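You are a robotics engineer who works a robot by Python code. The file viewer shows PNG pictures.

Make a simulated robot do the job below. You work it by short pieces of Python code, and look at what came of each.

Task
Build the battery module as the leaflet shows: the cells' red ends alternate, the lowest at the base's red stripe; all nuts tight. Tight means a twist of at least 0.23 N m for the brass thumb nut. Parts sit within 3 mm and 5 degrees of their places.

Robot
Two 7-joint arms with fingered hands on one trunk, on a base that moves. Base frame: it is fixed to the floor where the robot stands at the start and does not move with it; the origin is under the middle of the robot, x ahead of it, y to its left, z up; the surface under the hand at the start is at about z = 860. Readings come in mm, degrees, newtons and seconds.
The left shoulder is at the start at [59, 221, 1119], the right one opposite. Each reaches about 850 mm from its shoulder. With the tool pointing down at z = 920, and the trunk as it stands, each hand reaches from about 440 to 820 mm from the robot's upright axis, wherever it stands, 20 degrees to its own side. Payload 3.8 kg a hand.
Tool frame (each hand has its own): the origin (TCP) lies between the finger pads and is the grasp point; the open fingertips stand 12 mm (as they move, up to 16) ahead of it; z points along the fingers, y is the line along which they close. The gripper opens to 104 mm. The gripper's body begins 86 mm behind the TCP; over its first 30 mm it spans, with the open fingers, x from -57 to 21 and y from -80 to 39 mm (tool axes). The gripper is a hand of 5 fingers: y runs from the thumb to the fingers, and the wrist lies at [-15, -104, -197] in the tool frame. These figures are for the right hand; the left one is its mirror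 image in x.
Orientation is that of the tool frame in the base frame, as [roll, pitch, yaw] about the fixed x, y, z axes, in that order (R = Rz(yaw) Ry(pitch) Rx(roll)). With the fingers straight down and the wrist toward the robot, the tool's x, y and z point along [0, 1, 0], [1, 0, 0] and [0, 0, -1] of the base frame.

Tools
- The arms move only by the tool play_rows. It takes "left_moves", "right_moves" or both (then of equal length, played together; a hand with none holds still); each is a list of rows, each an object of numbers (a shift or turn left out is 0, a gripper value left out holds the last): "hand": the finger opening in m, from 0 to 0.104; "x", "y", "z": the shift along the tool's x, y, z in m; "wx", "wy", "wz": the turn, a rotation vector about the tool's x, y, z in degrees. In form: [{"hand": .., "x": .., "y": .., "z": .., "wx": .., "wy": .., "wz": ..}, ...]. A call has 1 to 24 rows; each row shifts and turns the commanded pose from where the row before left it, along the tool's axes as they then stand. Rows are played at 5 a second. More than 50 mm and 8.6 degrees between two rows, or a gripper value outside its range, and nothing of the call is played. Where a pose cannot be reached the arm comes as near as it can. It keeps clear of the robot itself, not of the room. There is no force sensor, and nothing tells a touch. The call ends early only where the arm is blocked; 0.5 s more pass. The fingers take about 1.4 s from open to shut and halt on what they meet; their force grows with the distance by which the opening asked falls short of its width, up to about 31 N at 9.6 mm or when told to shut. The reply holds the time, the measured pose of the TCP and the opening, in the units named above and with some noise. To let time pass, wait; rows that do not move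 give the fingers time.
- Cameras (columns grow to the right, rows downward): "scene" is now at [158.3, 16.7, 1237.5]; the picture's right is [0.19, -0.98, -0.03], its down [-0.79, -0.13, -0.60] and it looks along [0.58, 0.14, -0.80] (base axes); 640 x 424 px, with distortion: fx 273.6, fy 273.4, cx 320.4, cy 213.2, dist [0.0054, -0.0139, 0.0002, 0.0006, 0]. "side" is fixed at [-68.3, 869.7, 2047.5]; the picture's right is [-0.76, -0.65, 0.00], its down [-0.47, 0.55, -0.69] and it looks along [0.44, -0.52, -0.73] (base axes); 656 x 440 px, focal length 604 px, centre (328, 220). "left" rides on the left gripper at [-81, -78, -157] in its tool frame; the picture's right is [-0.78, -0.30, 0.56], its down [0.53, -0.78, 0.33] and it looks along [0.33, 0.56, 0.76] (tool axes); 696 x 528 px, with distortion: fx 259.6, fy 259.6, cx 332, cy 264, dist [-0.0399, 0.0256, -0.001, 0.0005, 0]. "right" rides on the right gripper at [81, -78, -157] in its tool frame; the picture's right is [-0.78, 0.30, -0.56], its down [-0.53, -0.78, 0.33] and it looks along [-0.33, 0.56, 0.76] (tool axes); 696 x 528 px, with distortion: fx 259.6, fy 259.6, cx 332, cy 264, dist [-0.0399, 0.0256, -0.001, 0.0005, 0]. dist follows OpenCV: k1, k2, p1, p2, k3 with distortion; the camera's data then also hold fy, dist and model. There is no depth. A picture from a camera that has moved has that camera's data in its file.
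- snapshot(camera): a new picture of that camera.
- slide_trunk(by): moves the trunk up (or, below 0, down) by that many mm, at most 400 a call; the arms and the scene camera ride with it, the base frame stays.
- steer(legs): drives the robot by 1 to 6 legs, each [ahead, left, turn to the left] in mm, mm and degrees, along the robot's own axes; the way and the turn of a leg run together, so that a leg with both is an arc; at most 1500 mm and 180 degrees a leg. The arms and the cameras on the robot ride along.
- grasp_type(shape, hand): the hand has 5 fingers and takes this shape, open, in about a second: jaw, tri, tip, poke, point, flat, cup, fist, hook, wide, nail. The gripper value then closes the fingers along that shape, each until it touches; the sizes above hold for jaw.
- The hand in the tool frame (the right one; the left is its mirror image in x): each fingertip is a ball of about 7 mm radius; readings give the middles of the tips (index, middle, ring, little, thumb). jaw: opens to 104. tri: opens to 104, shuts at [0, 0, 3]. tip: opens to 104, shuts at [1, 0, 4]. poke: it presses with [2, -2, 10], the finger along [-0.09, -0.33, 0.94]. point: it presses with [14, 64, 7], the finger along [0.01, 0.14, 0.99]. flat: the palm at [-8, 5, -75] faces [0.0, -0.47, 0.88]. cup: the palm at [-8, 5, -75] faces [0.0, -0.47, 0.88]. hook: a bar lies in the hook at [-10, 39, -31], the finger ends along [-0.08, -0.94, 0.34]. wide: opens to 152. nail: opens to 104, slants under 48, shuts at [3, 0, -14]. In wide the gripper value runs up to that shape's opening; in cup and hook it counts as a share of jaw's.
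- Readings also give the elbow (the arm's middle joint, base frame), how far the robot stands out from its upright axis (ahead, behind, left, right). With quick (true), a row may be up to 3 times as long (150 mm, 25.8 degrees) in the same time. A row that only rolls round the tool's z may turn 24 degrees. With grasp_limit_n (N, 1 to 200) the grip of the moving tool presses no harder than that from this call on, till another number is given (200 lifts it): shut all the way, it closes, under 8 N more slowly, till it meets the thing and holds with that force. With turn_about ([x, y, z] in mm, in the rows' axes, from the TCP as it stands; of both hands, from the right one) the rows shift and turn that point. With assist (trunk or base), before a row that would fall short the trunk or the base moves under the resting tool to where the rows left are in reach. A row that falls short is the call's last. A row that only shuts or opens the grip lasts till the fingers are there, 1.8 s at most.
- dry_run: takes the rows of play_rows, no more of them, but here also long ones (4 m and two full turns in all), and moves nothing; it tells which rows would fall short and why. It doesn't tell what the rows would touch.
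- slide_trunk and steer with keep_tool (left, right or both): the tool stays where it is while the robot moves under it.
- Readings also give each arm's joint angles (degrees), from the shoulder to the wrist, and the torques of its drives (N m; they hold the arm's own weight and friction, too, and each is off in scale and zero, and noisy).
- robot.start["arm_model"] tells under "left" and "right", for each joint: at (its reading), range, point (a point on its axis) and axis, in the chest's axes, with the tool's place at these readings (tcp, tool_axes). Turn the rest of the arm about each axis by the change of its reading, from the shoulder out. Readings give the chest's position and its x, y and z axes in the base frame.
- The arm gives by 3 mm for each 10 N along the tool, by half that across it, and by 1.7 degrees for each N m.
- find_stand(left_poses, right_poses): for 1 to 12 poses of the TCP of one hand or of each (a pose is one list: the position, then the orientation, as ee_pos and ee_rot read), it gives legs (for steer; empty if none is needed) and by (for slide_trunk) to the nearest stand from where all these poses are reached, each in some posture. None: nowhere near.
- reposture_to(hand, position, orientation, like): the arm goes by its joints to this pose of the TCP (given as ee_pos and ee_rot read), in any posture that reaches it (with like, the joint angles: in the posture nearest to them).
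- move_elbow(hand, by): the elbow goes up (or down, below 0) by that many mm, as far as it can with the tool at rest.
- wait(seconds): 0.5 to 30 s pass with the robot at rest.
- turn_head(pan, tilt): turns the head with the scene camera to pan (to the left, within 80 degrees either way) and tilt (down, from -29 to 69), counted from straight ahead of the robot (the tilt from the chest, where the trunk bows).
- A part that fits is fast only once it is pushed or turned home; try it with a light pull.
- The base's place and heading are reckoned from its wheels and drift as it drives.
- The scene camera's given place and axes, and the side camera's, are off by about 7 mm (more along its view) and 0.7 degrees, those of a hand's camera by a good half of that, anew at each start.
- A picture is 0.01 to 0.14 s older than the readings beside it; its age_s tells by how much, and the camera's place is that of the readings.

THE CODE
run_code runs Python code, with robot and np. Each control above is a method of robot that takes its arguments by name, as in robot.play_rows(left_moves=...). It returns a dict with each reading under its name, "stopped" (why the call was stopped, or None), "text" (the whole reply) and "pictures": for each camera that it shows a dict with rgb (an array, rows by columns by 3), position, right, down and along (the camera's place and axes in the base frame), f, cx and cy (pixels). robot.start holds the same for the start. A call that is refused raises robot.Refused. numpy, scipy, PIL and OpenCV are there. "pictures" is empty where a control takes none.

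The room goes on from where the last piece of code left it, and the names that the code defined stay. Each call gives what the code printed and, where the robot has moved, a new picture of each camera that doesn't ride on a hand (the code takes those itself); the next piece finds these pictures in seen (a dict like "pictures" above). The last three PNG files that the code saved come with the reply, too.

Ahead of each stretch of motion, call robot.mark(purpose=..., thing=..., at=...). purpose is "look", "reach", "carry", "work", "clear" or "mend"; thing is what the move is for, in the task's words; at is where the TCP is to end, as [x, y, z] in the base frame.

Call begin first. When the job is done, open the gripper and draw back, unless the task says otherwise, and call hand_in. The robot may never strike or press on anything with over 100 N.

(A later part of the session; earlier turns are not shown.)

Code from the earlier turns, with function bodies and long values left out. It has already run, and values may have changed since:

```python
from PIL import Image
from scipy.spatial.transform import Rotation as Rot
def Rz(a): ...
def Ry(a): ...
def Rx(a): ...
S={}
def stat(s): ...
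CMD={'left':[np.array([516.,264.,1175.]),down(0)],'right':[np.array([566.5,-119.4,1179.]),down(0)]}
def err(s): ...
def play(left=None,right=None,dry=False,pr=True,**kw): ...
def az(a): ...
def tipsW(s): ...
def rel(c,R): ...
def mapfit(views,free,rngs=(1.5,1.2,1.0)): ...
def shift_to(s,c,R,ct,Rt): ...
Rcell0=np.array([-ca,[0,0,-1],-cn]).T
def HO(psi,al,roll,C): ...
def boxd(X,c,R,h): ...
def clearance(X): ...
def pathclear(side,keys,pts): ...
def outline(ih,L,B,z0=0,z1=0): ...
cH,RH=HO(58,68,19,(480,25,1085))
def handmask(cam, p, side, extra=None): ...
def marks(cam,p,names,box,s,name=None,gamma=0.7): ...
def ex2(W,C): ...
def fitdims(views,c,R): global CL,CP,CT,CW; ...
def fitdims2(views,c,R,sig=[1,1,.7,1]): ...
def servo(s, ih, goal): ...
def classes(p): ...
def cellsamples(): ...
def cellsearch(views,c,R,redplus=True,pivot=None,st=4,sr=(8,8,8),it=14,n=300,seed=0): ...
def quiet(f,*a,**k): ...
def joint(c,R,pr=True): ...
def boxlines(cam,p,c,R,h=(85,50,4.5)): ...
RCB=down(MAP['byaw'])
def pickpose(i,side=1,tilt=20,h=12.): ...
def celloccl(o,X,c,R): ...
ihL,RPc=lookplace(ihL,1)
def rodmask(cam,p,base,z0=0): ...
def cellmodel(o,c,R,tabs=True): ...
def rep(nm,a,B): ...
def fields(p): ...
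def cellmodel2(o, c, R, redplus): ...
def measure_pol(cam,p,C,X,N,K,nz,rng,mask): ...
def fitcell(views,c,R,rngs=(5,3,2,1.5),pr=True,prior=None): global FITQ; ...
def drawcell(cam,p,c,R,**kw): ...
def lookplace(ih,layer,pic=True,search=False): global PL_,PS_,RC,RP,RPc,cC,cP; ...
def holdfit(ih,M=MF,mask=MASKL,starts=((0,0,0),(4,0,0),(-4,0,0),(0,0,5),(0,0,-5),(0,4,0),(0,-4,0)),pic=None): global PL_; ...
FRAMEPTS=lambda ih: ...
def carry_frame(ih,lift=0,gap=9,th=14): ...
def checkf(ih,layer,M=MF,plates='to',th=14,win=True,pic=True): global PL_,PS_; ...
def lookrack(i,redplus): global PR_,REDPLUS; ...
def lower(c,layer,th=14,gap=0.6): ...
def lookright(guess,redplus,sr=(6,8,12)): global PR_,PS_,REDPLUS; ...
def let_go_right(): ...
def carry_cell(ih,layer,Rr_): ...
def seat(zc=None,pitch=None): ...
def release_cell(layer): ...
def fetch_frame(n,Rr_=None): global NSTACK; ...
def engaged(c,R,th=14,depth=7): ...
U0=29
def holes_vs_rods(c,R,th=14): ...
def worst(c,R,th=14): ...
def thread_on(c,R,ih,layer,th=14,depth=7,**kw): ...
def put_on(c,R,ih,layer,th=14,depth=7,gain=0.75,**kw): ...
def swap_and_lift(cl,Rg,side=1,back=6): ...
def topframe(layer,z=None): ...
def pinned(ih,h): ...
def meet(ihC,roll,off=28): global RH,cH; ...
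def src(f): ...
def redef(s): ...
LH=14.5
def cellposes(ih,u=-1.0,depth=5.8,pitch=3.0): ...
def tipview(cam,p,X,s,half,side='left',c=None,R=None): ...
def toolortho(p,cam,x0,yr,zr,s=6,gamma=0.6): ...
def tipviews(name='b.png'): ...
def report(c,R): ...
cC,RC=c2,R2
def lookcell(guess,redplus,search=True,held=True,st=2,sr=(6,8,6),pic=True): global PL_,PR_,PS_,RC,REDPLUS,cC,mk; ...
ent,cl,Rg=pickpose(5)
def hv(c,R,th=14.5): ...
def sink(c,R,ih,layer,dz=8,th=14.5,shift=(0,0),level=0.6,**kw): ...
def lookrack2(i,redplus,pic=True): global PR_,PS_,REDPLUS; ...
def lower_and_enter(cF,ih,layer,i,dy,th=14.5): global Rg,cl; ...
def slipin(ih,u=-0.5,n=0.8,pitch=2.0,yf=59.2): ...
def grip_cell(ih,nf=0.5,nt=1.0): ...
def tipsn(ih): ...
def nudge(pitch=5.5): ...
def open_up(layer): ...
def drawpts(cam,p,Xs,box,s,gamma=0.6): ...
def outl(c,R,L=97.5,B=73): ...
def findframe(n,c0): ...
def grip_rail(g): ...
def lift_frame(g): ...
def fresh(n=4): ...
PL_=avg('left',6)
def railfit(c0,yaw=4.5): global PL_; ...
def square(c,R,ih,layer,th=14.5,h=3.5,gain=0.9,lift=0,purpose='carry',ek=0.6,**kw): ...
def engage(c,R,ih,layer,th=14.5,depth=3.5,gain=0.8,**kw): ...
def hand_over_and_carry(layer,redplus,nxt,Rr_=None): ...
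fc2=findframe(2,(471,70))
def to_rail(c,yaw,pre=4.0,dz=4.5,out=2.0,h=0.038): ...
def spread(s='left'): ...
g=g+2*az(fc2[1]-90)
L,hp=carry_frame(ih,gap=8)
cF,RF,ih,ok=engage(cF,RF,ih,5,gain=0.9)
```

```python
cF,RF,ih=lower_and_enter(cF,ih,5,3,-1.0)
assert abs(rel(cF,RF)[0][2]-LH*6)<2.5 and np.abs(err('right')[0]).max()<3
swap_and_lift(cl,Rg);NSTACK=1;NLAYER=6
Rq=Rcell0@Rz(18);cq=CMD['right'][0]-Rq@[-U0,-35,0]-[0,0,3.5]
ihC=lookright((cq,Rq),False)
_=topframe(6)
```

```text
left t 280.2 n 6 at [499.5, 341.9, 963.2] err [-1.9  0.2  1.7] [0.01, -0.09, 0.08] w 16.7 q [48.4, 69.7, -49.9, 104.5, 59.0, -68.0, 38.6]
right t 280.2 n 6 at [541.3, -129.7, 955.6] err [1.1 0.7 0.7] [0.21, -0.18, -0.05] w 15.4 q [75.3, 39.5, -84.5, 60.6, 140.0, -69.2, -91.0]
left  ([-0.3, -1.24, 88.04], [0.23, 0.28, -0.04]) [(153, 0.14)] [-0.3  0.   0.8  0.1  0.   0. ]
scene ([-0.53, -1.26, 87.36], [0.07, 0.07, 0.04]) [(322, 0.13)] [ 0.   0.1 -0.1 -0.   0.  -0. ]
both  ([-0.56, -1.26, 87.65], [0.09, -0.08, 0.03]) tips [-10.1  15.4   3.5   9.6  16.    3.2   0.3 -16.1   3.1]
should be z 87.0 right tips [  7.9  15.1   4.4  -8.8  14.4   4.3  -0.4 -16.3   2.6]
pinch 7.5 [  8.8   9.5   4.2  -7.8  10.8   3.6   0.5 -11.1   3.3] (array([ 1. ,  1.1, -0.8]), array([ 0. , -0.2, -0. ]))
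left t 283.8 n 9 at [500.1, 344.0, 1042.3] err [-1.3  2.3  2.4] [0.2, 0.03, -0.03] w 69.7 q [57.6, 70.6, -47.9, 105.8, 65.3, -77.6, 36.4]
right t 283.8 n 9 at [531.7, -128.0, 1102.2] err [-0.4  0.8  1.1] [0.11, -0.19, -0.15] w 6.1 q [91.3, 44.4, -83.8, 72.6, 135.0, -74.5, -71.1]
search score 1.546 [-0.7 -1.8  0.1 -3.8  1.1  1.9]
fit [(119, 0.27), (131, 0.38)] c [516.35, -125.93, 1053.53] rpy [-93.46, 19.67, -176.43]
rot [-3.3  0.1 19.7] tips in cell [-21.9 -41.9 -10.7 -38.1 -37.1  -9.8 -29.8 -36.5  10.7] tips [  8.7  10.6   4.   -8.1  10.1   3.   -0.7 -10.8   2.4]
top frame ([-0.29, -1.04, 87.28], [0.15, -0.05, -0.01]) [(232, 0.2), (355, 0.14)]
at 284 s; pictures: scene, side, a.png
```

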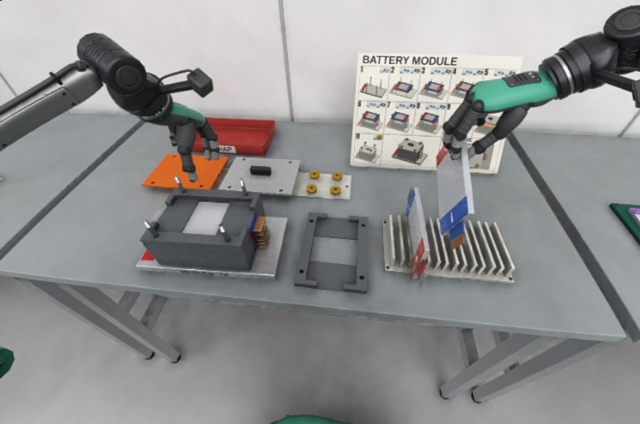

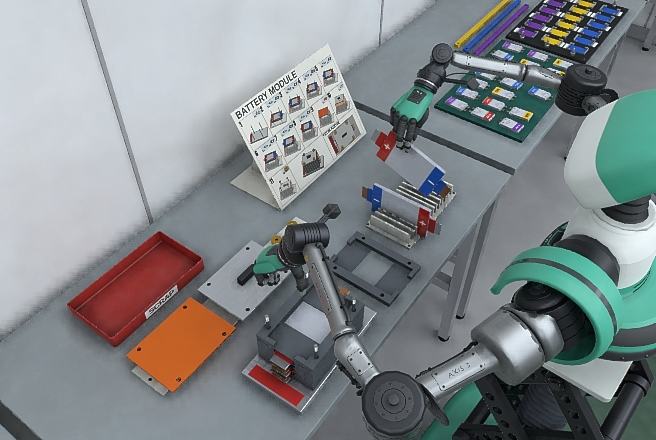

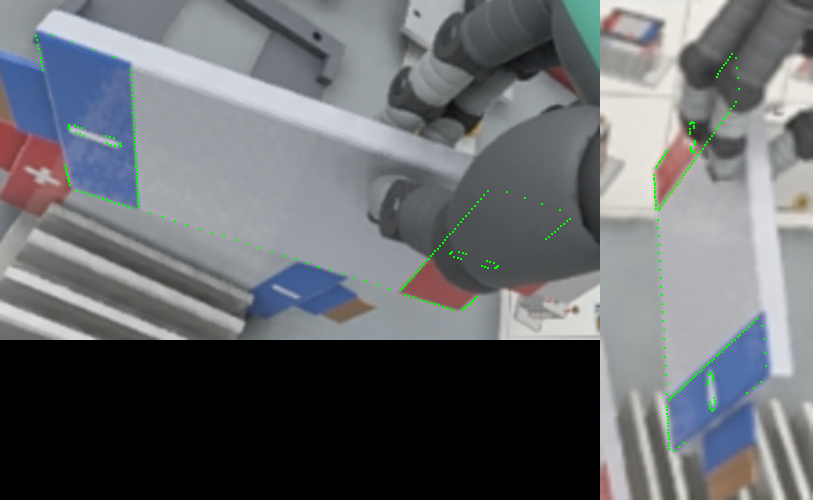

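```python
meet(pinned(ihC,13),19)
ihL=lookcell((cH,RH),False,pic=False)
assert np.abs(ihL[0]-[0,0,29]).max()<8 and FITQ[0][0]>95
slipin(ihL,n=0.8,yf=58.4)
ihL=lookcell((cC,RC),False,search=False);tipviews()
```

```text
left {'rods': (60, 6), 'stack': (146, 17), 'rack': (109, 17), 'module': (83, 0)}
right {'rods': (171, 13), 'stack': (121, 6), 'rack': (8, 0), 'module': (151, 13)}
left t 288.5 n 18 at [495.6, 47.8, 1089.8] err [-0.3  1.6  0.5] [0.18, 0.0, -0.04] w 98.8 q [64.0, 31.0, -45.0, 80.9, 92.3, -95.9, 88.2]
right t 288.5 n 18 at [485.1, 5.0, 1125.0] err [-0.   2.2  0.5] [0.17, 0.12, -0.22] w 5.4 q [109.3, 52.7, -109.5, 116.9, 78.1, -12.6, 20.0]
search score 1.504 [ 2.5 -0.3 -1.1  0.8  0.2  1.8]
[(111, 0.25), (123, 0.31), (76, 0.22)] in hand [ 2.9 -1.  27.3] [ 2.4 -0.8  2.1] tips [ -9.4  55.7 -25.1   7.1  58.  -25.4  -5.8 -60.  -23.2] right [-23.6 -42.1 -10.1 -39.5 -36.2 -10.  -28.8 -34.8  11. ]
left t 290.0 n 5 at [480.0, 28.3, 1080.5] err [-1.1  0.8 -0.6] [0.06, 0.11, 0.29] w 97.9 q [61.3, 30.3, -45.0, 83.7, 92.6, -93.8, 87.8]
[(111, 0.3), (117, 0.22), (68, 0.38)] in hand [ 0.5 -0.1  2.2] [ 1.2 -1.9  1. ] tips [ -8.5  59.9  -1.    8.8  58.2   0.7  -1.9 -60.    0.7] right [-24.1 -42.3  -9.7 -40.  -36.1  -9.6 -29.1 -34.5  11.3]
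at 290 s; pictures: scene, side, a.png, b.png
```

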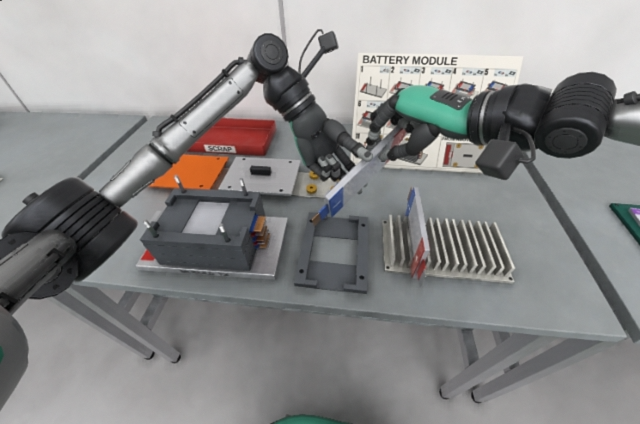

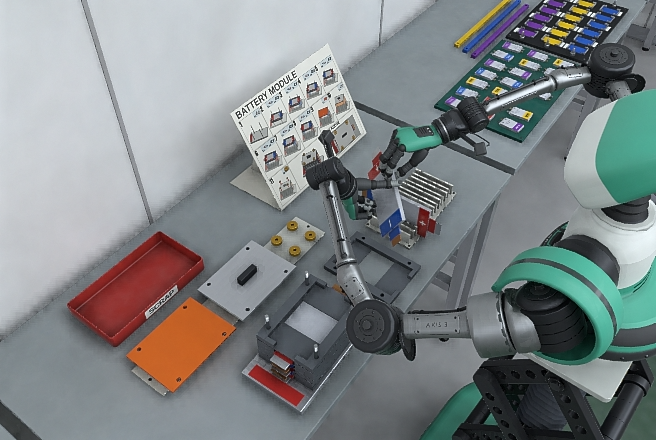

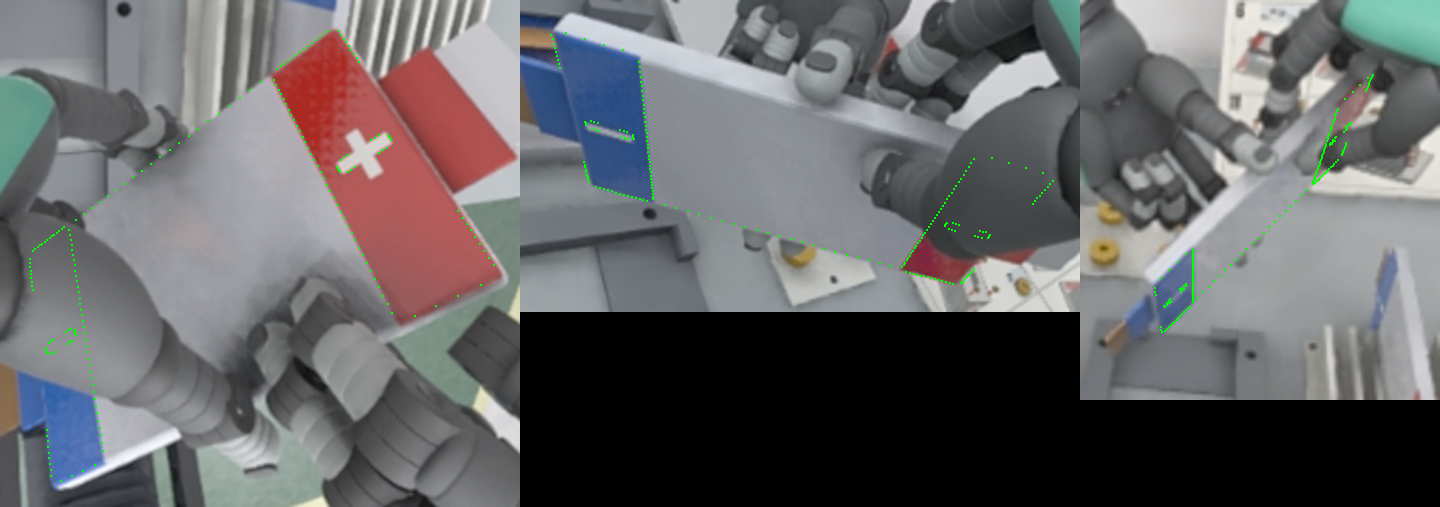

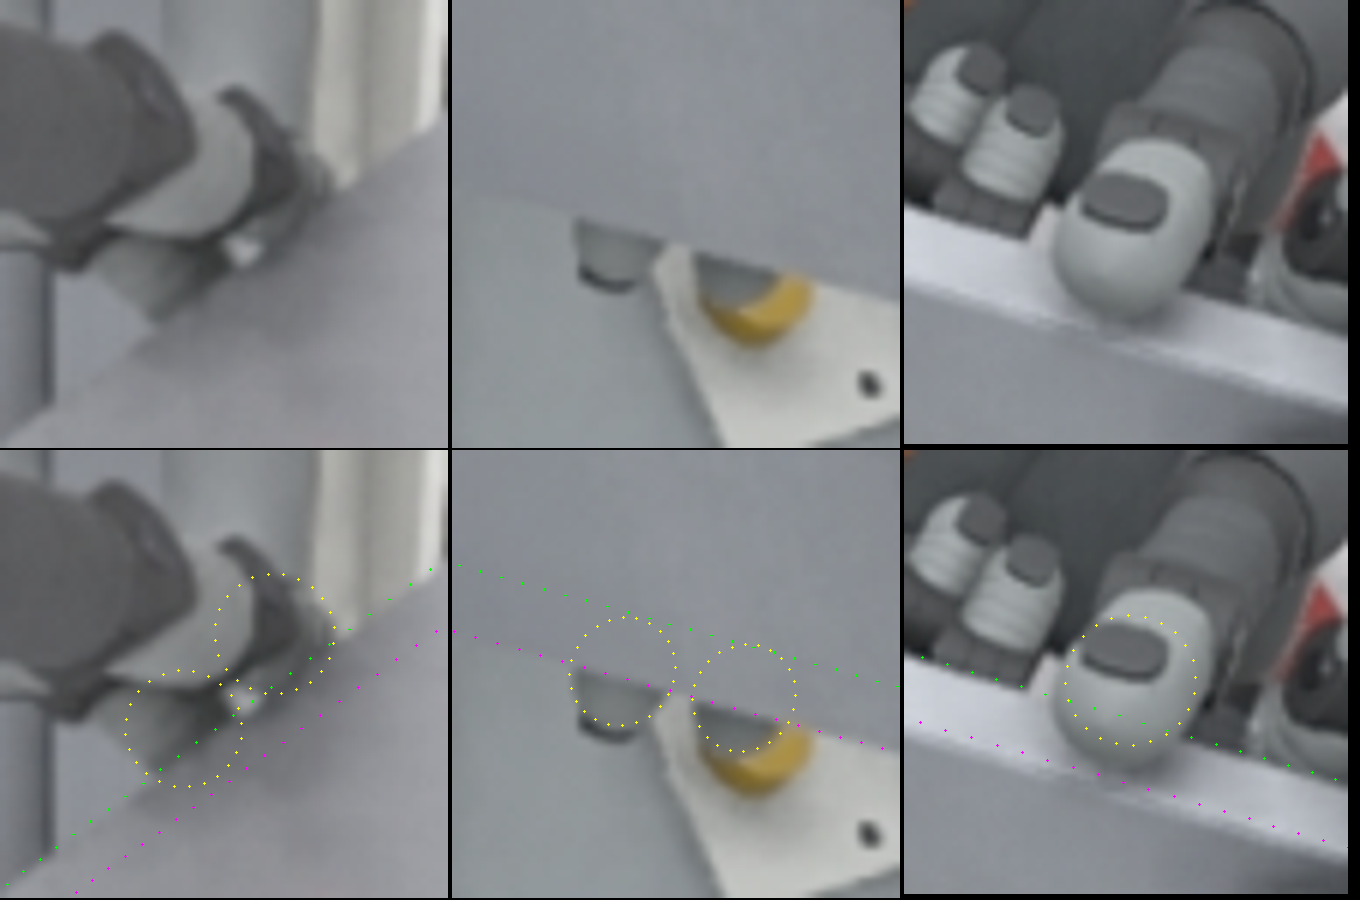

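```python
grip_cell(ihL,nf=0.5,nt=0.5)
ihL=lookcell((cC,RC),False,search=True,sr=(2,6,2));tipviews()
```

```text
deeper 0.594224253846722 -0.567050332725358 dy 1.0185006332106468
left t 291.1 n 3 at [480.3, 27.8, 1079.8] err [-1.3  0.2 -0.4] [0.05, -0.14, 0.15] w 95.8 q [61.3, 30.1, -44.9, 83.0, 92.9, -93.9, 87.2]
search score 1.532 [-0.7 -1.2  0.7 -0.6  0.1  0.2]
[(114, 0.24), (116, 0.23), (75, 0.24)] in hand [ 0.6 -0.6  3.2] [ 0.6 -1.8  1.4] tips [ -8.1  56.4   0.7   8.4  56.5   0.5  -1.  -56.2   0.4] right [-23.7 -41.4 -10.3 -39.5 -35.1 -10.3 -28.6 -33.6  10.6]
at 291 s; pictures: scene, side, a.png, b.png
```

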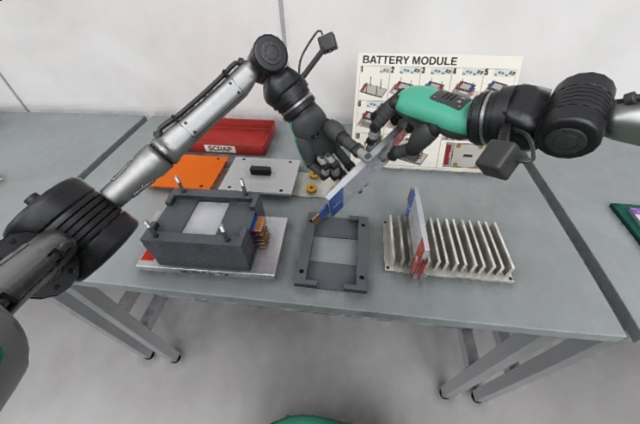

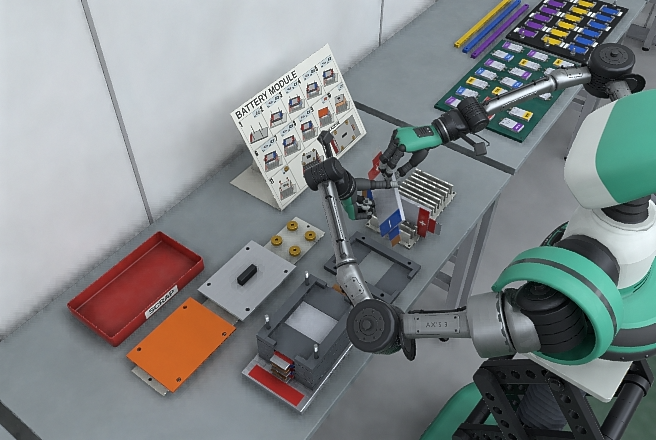

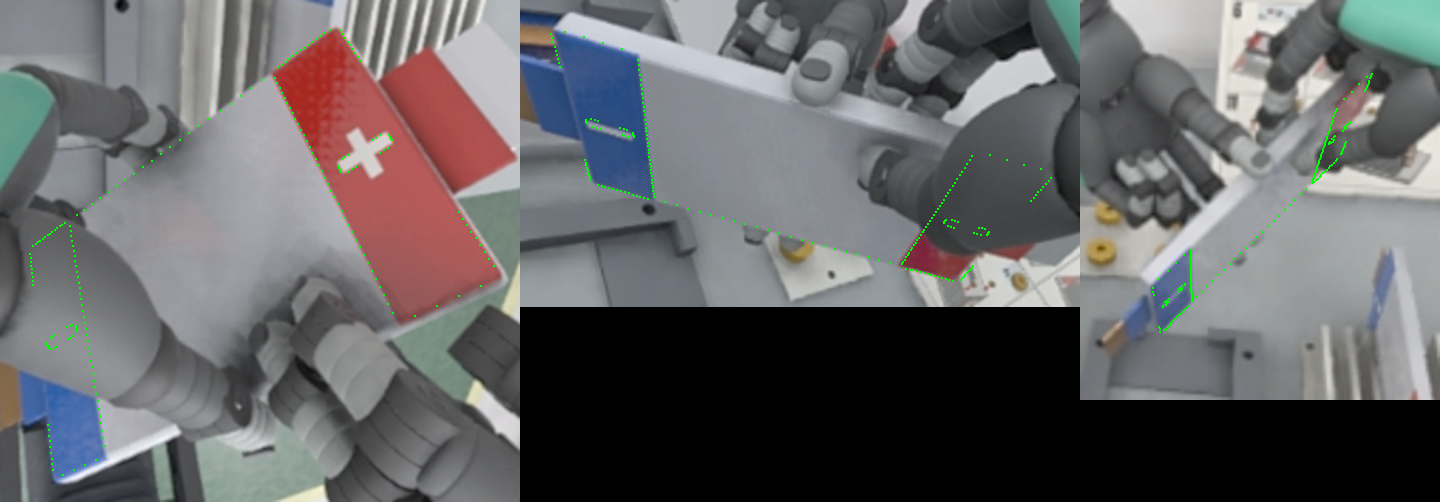

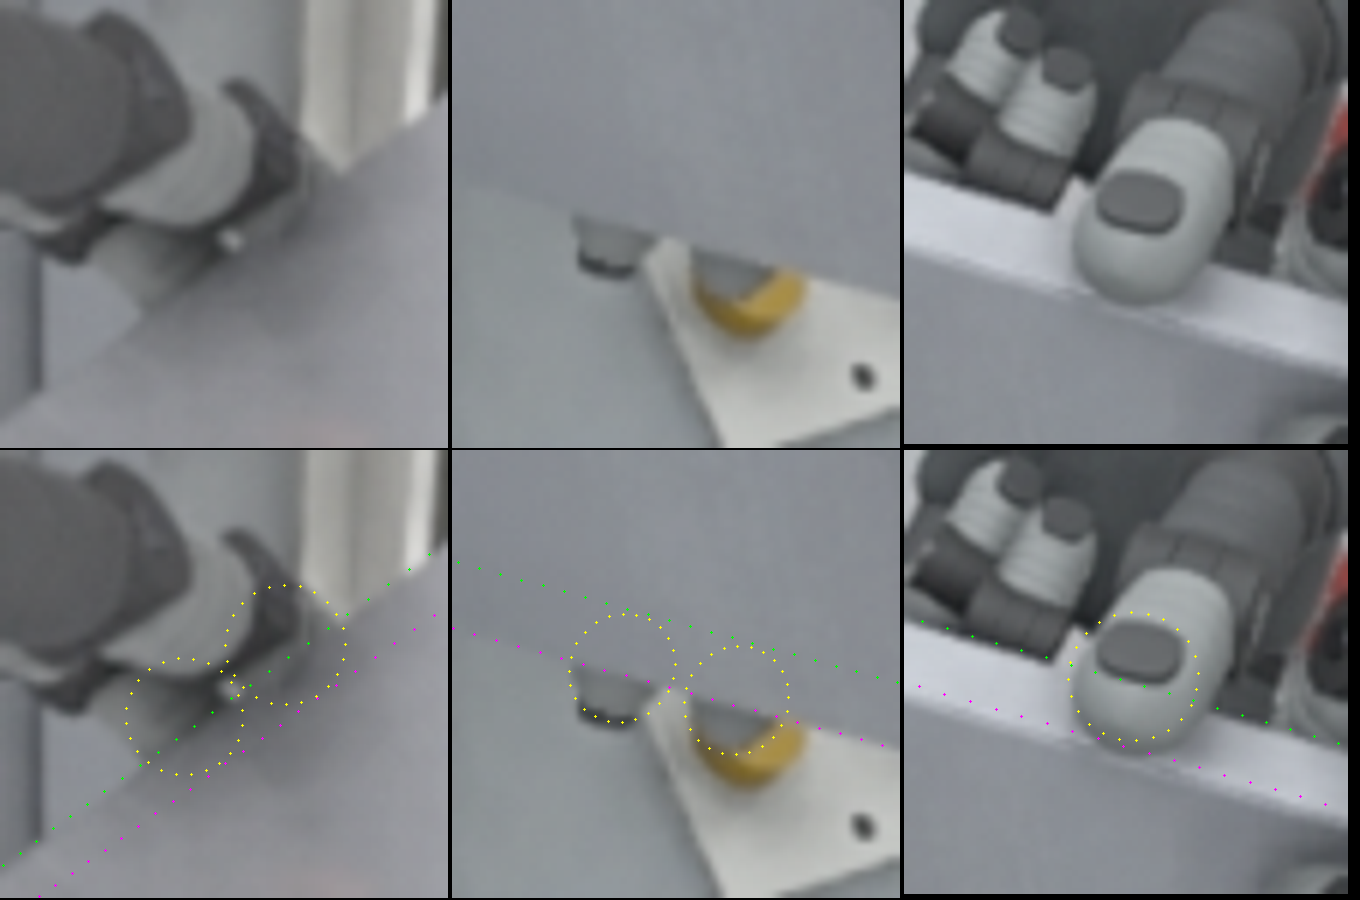

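```python
ent,_,Rg_=pickpose(2)
ihL=hand_over_and_carry(6,False,None,[dict(p=ent+[0,-35,48],R=Rg_,via=[520,-130,1165],h=0.017,n=20)])
```

```text
[(110, 0.41), (131, 0.31), (116, 0.45)] in hand [0.8 0.4 3.6] [ 0.6 -1.9  1.2] tips [ -7.9  55.7  -1.1   9.8  55.1   0.   -1.1 -55.7  -0.2] right [-41.1 -81.8  -7.8 -56.5 -75.   -8.2 -45.3 -70.1  30.2]
[(107, 0.24)] in hand [ 0.8 -1.2  2.7] [ 1.1 -2.5  0.8] tips [ -8.3  57.2  -0.6   9.5  56.8   0.3  -0.8 -54.1   1.1] right [-40.6 -80.5  -5.9 -56.1 -73.7  -6.2 -44.5 -68.5  32.1]
right {'rods': (310, 0), 'stack': (161, 19), 'rack': (16, 19), 'module': (312, 0)}
left {'rods': (9, 19), 'stack': (129, 20), 'rack': (109, 0), 'module': (15, 20)}
left t 298.6 n 21 at [436.5, 333.7, 990.6] err [-1.8 -0.5  0.8] [0.06, 0.05, -0.05] w 64.4 q [43.1, 85.9, -50.4, 128.4, 46.2, -64.8, 56.3]
right t 298.6 n 21 at [536.5, -127.4, 1002.4] err [-1.   2.3  0.5] [0.3, 0.02, -0.25] w 16.3 q [81.5, 42.4, -87.6, 66.0, 142.6, -69.0, -86.4]
search score 1.065 [-4.7 -1.3  5.9 -2.4 -7.6  1.1]
frame ([-1.01, -0.18, 87.0], [0.0, 0.0, 0.06]) [(96, 0.28), (125, 0.1)]
cell vs pocket left [-13.61, 8.36, 29.53] [0.78, -10.5, 1.79] [(53, 0.2)]
cell vs pocket both [-13.41, 8.26, 28.83] [0.86, -10.38, 1.76] [(55, 0.21), (34, 0.84)]
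in hand [-10.5  -9.6  -5.7] tips [  5.7  49.4   7.5  22.8  41.2   1.5  11.9 -33.    6.6]
at 300 s; pictures: scene, side, a.png
```

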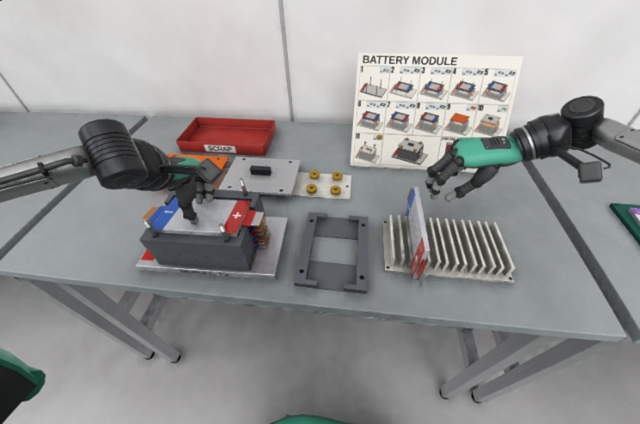

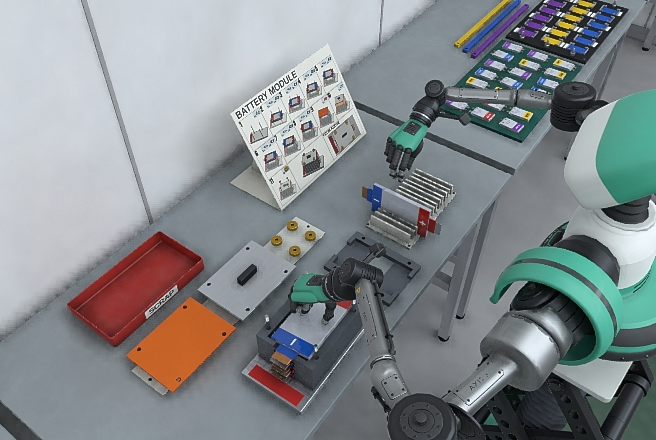

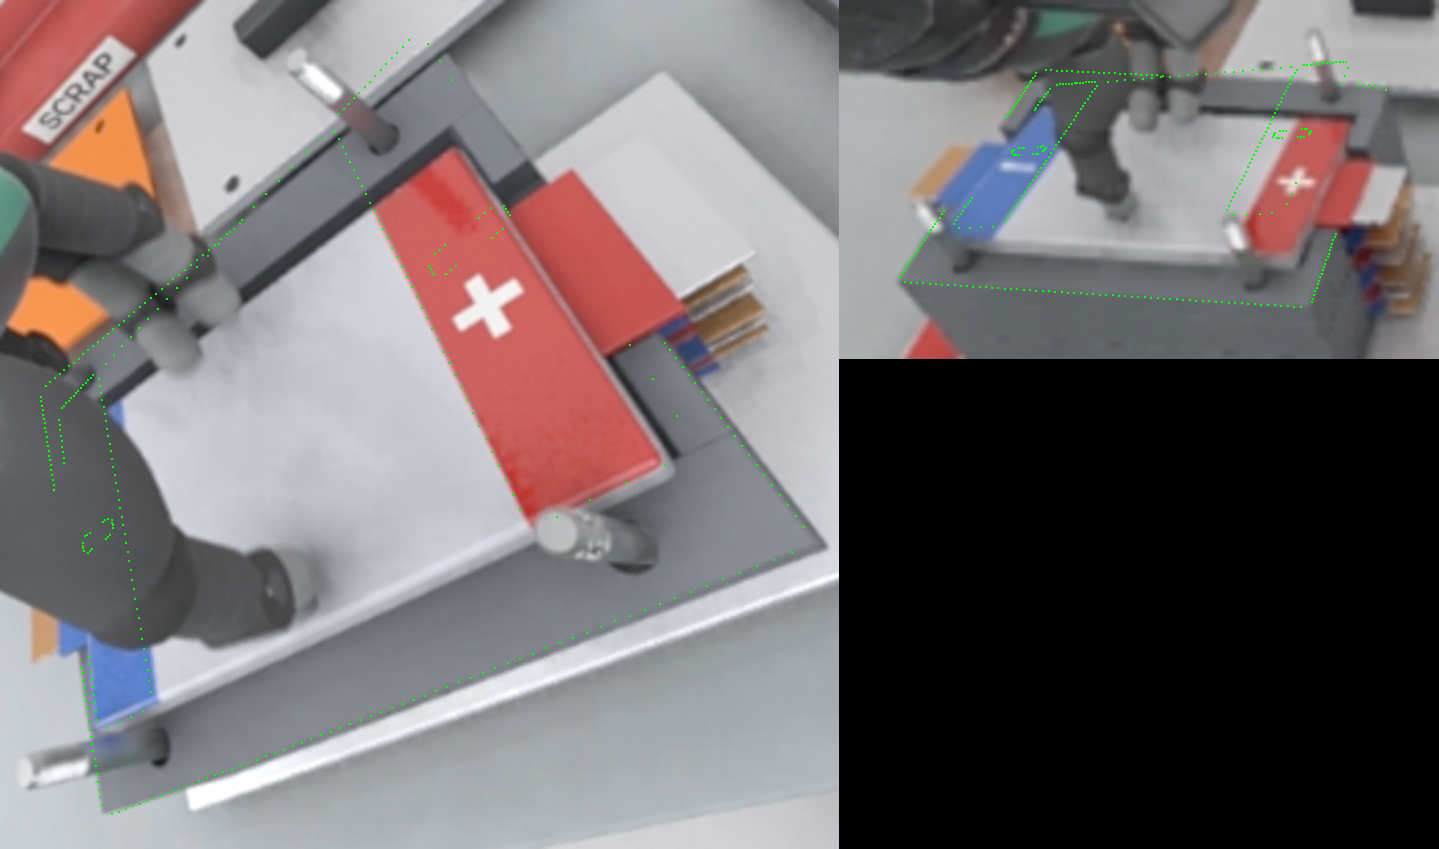

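```python
stat('left')
best=None
for ro in(-5,5):
    R0_=RPc@Rx(ro);c0=cP+RP@[0,3,0]
    ihx=quiet(lookplace,[c0,R0_],6,False,False);sc=FITQ;d=RP.T@(cC-cP);rv=np.degrees(Rot.from_matrix(RPc.T@RC).as_rotvec());print(ro,d,rv)
ihL=lookplace([cC,RC],6)
Image.fromarray(PL_['rgb']).resize((1044,792),Image.BICUBIC).save('b.png')
```

```text
left [436.5, 333.7, 990.6] [178.9, -6.1, 96.8] w 64.4 q [43.1, 85.9, -50.4, 128.4, 46.2, -64.8, 56.3] tq [8.34, 8.03, 6.49, 2.76, -0.84, 0.27, -0.07] tips [[-9.3, 39.7, 4.5], [9.1, 32.3, 3.3], [25.4, -7.3, -55.0], [36.2, -7.8, -62.0], [0.5, -42.4, 3.1]]
-5 [-0.9  5.   1.1] [ 6.8 -0.5 -0.1]
5 [-1.   5.   1.1] [ 6.7 -0.5 -0.1]
frame ([-0.98, -0.39, 87.0], [0.0, 0.0, -0.07]) [(183, 0.25), (163, 0.16)]
cell vs pocket left [-0.9, 5.0, 0.83] [7.3, -0.64, -0.26] [(115, 0.22)]
cell vs pocket both [-0.87, 4.94, 0.98] [6.71, -0.46, -0.14] [(115, 0.24), (135, 0.23)]
in hand [-1.2 -6.8 23.5] tips [ -9.8  43.7 -24.1   8.3  35.7 -26.3  -0.9 -38.1 -15.4]
at 300 s; pictures: a.png, b.png
```

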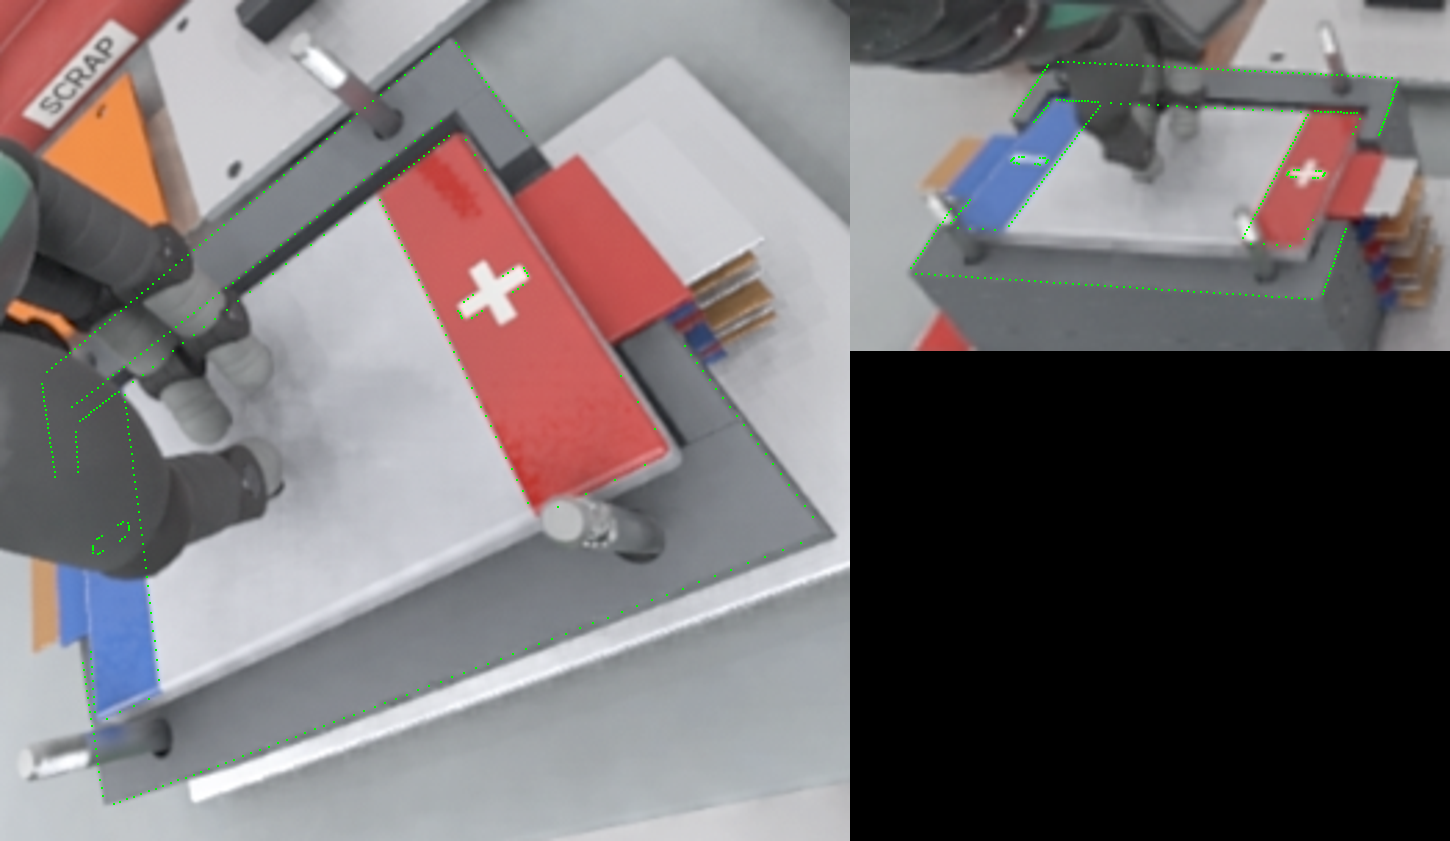

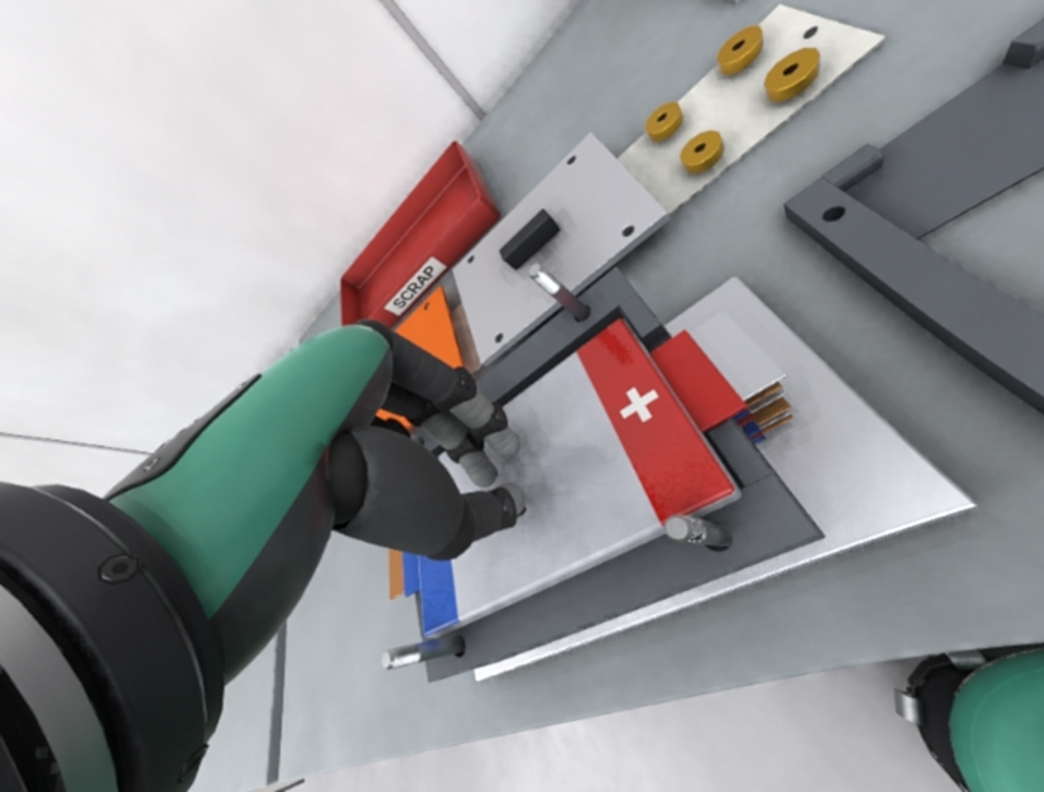

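```python
Rp=RCB@Ry(4)@Rx(-5);THB=np.array([0,-42.5,3.0])
def thumb_at(v_,z_,u=-1.0): return cP+RP@[u,v_,z_]-Rp@THB
p0=CMD['left'][0];pa=thumb_at(66,22);pb=thumb_at(65,9.0)
print(p0,pa,pb)
robot.mark(purpose='mend',thing='cell',at=thumb_at(55,9).round().tolist())
play([dict(p=pa,R=Rp,h=0.07,n=5),dict(p=pb,n=2)])
print('tips in frame',((tipsW('left')[[0,1,4]]-cP)@RP).ravel(),np.array(S['left_fingertips'])[[0,1,4]].ravel())
ihL=lookplace([cC,RC],6)
```

```text
[438.3 334.2 989.8] [412.4 330.9 994.4] [413.4 331.  981.4]
left t 302.3 n 7 at [412.1, 330.6, 982.4] err [-1.3 -0.4  1. ] [0.19, 0.12, 0.32] w 69.1 q [39.6, 94.2, -53.5, 135.0, 39.2, -55.7, 65.7]
tips in frame [-10.1 -18.3  15.8   7.3 -17.5  16.3  -1.   66.2  10. ] [ -8.7  42.3   3.9   8.6  41.5   4.6   0.5 -42.4   3.1]
frame ([-1.07, -0.4, 87.0], [0.0, 0.0, -0.06]) [(149, 0.28), (122, 0.24)]
cell vs pocket left [-0.35, 3.88, 0.01] [6.7, 0.1, -0.15] [(104, 0.22)]
cell vs pocket both [-0.49, 4.31, 0.45] [6.49, -0.06, -0.09] [(104, 0.23), (109, 0.23)]
in hand [ 0.8 17.6 17.5] tips [-10.5  21.6 -17.6   6.8  20.7 -18.   -1.2 -61.7  -2.1]
at 302 s; pictures: scene, side, a.png
```

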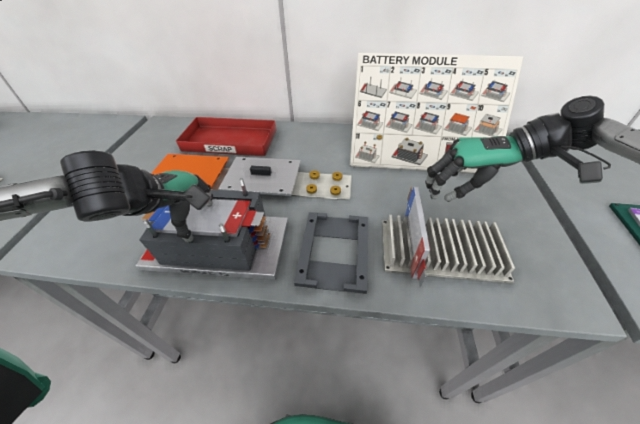

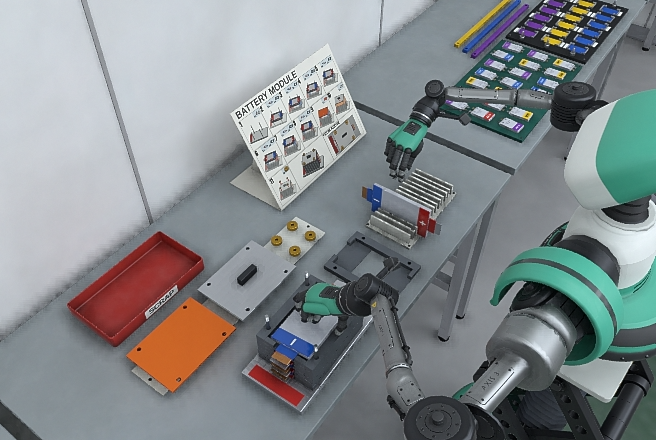

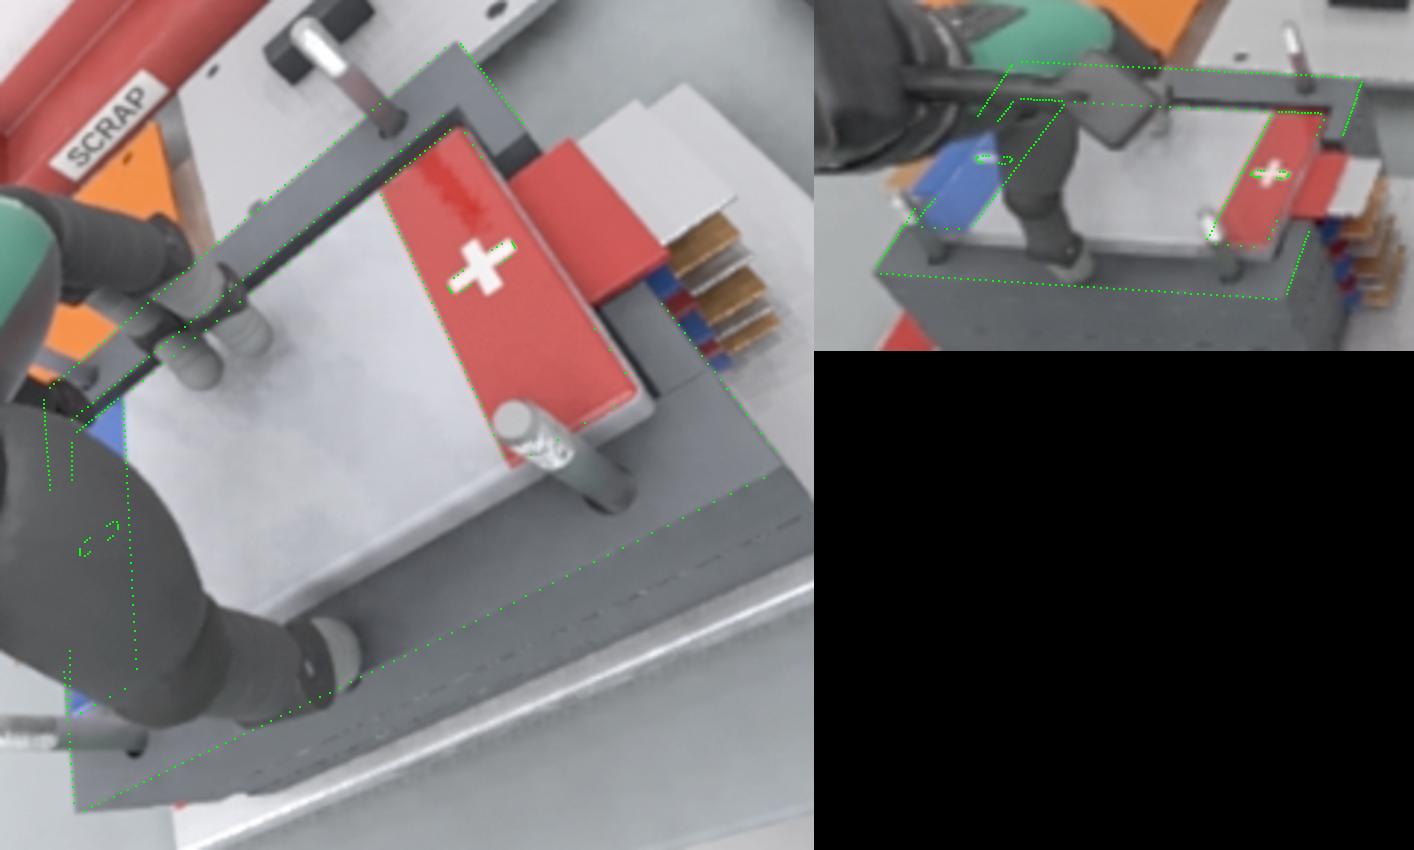

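```python
p,R=CMD['left']
play([dict(p=p+RP@[0,-6,-0.8],n=2),dict(p=p+RP@[0,-11.5,-0.8],n=3)])
print('tips in frame',((tipsW('left')[[0,1,4]]-cP)@RP).ravel(),np.array(S['left_fingertips'])[[0,1,4]].ravel())
ihL=lookplace([cP+[0,0,-5],RPc],6)
```

```text
left t 303.8 n 5 at [423.4, 332.6, 981.3] err [-1.4  0.4  0.7] [0.2, 0.02, 0.31] w 67.9 q [39.9, 92.1, -52.8, 132.7, 40.0, -56.3, 63.8]
tips in frame [ -9.2 -29.8  14.8   8.1 -29.   15.3  -0.1  54.7   8.9] [ -8.7  42.3   3.9   8.6  41.5   4.6   0.5 -42.4   3.1]
frame ([-0.85, -0.31, 87.0], [0.0, 0.0, -0.1]) [(177, 0.19), (146, 0.13)]
cell vs pocket left [-0.23, -0.9, -5.76] [-0.43, 0.13, -0.03] [(106, 0.21)]
cell vs pocket both [-0.32, -0.64, -5.55] [-0.43, 0.0, -0.05] [(106, 0.22), (115, 0.18)]
in hand [-0.4 11.2 22.6] tips [ -9.7  29.5 -20.5   7.6  28.7 -21.   -0.5 -55.  -15.1]
at 304 s; pictures: scene, side, a.png
```

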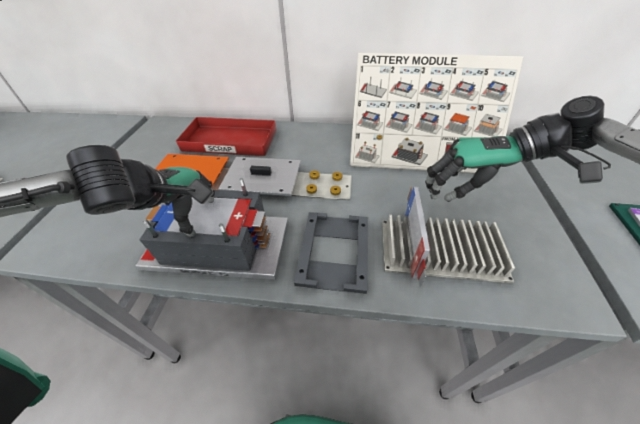

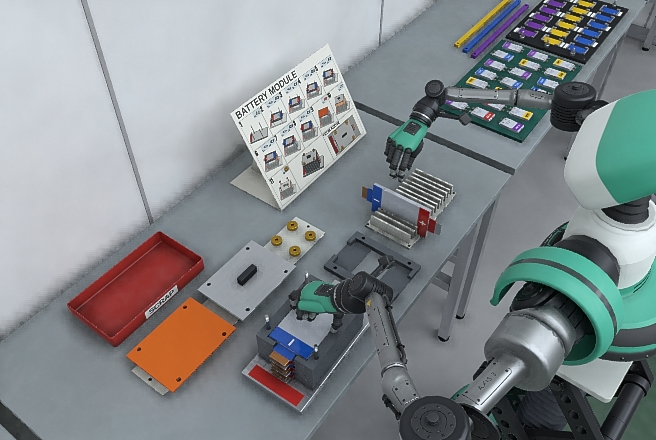

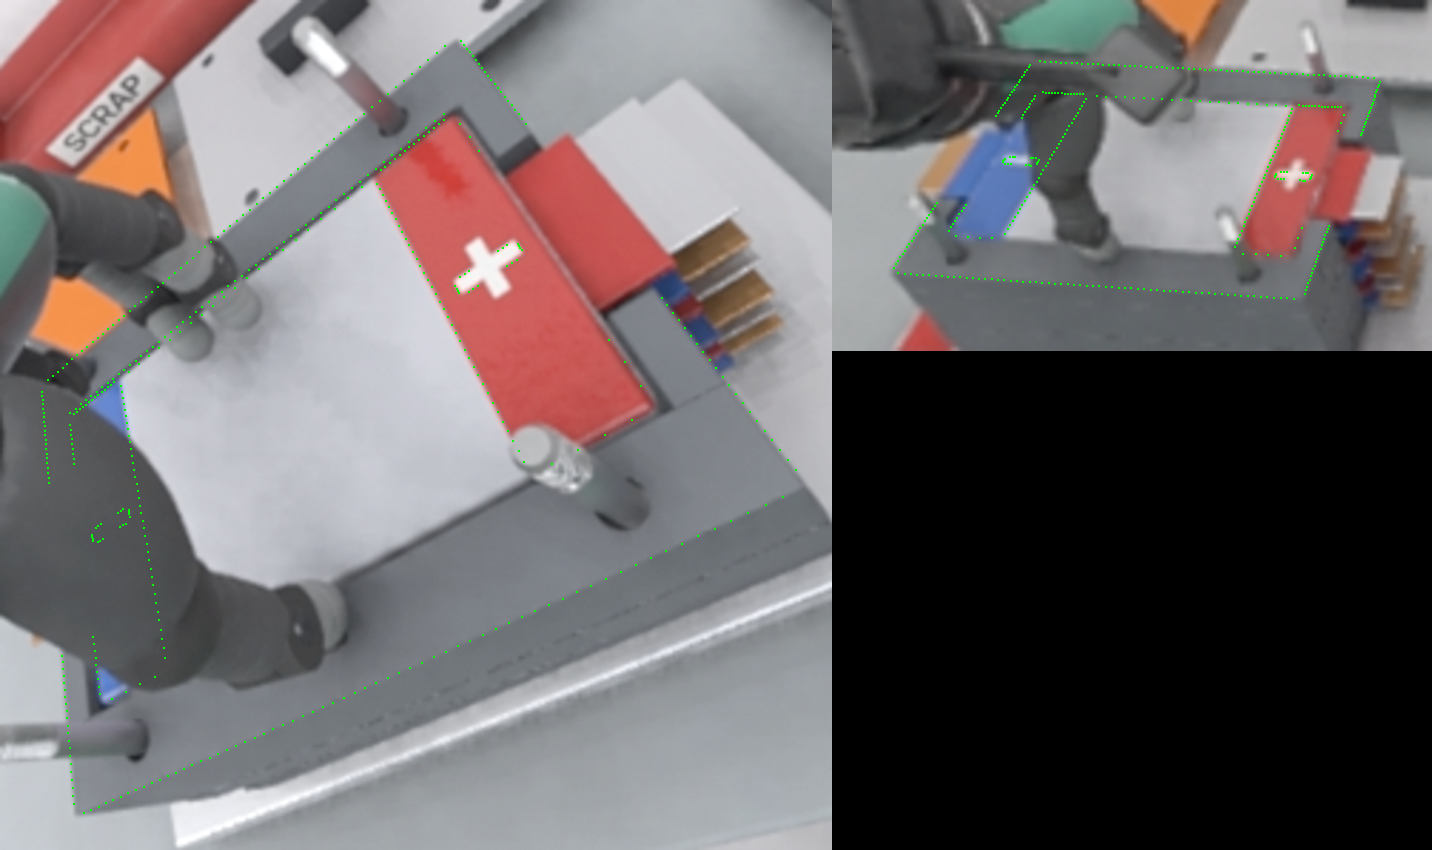

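```python
fc1=findframe(1,(470,70))
L,g,Rs=to_rail(fc1[0],fc1[1],pre=-0.3,dz=3.0,out=0.5,h=0.036)
robot.mark(purpose='reach',thing='frame',at=g.round().tolist())
play(L);assert np.abs(err('left')[0]).max()<3.5
t=railfit(fc1[0],fc1[1])
```

```text
fit [(348, 0.29)] c [470.36, 70.44, 873.0] rpy [0.0, 0.0, 3.84]
left t 308.2 n 21 at [473.4, 6.8, 870.8] err [-1.1 -1.3  0.8] [0.11, -0.19, -0.04] w 35.6 q [53.7, 28.8, -64.6, 84.0, 81.4, -61.7, -45.3]
[(133, 0.11)] [471.3  69.6 874. ] [-0.  -0.2  3.8] tips in frame [-11.5 -89.9  -5.4   6.5 -89.6  -5.9  -1.9 -38.5  -5.2]
at 308 s; pictures: scene, side, b.png, a.png
```

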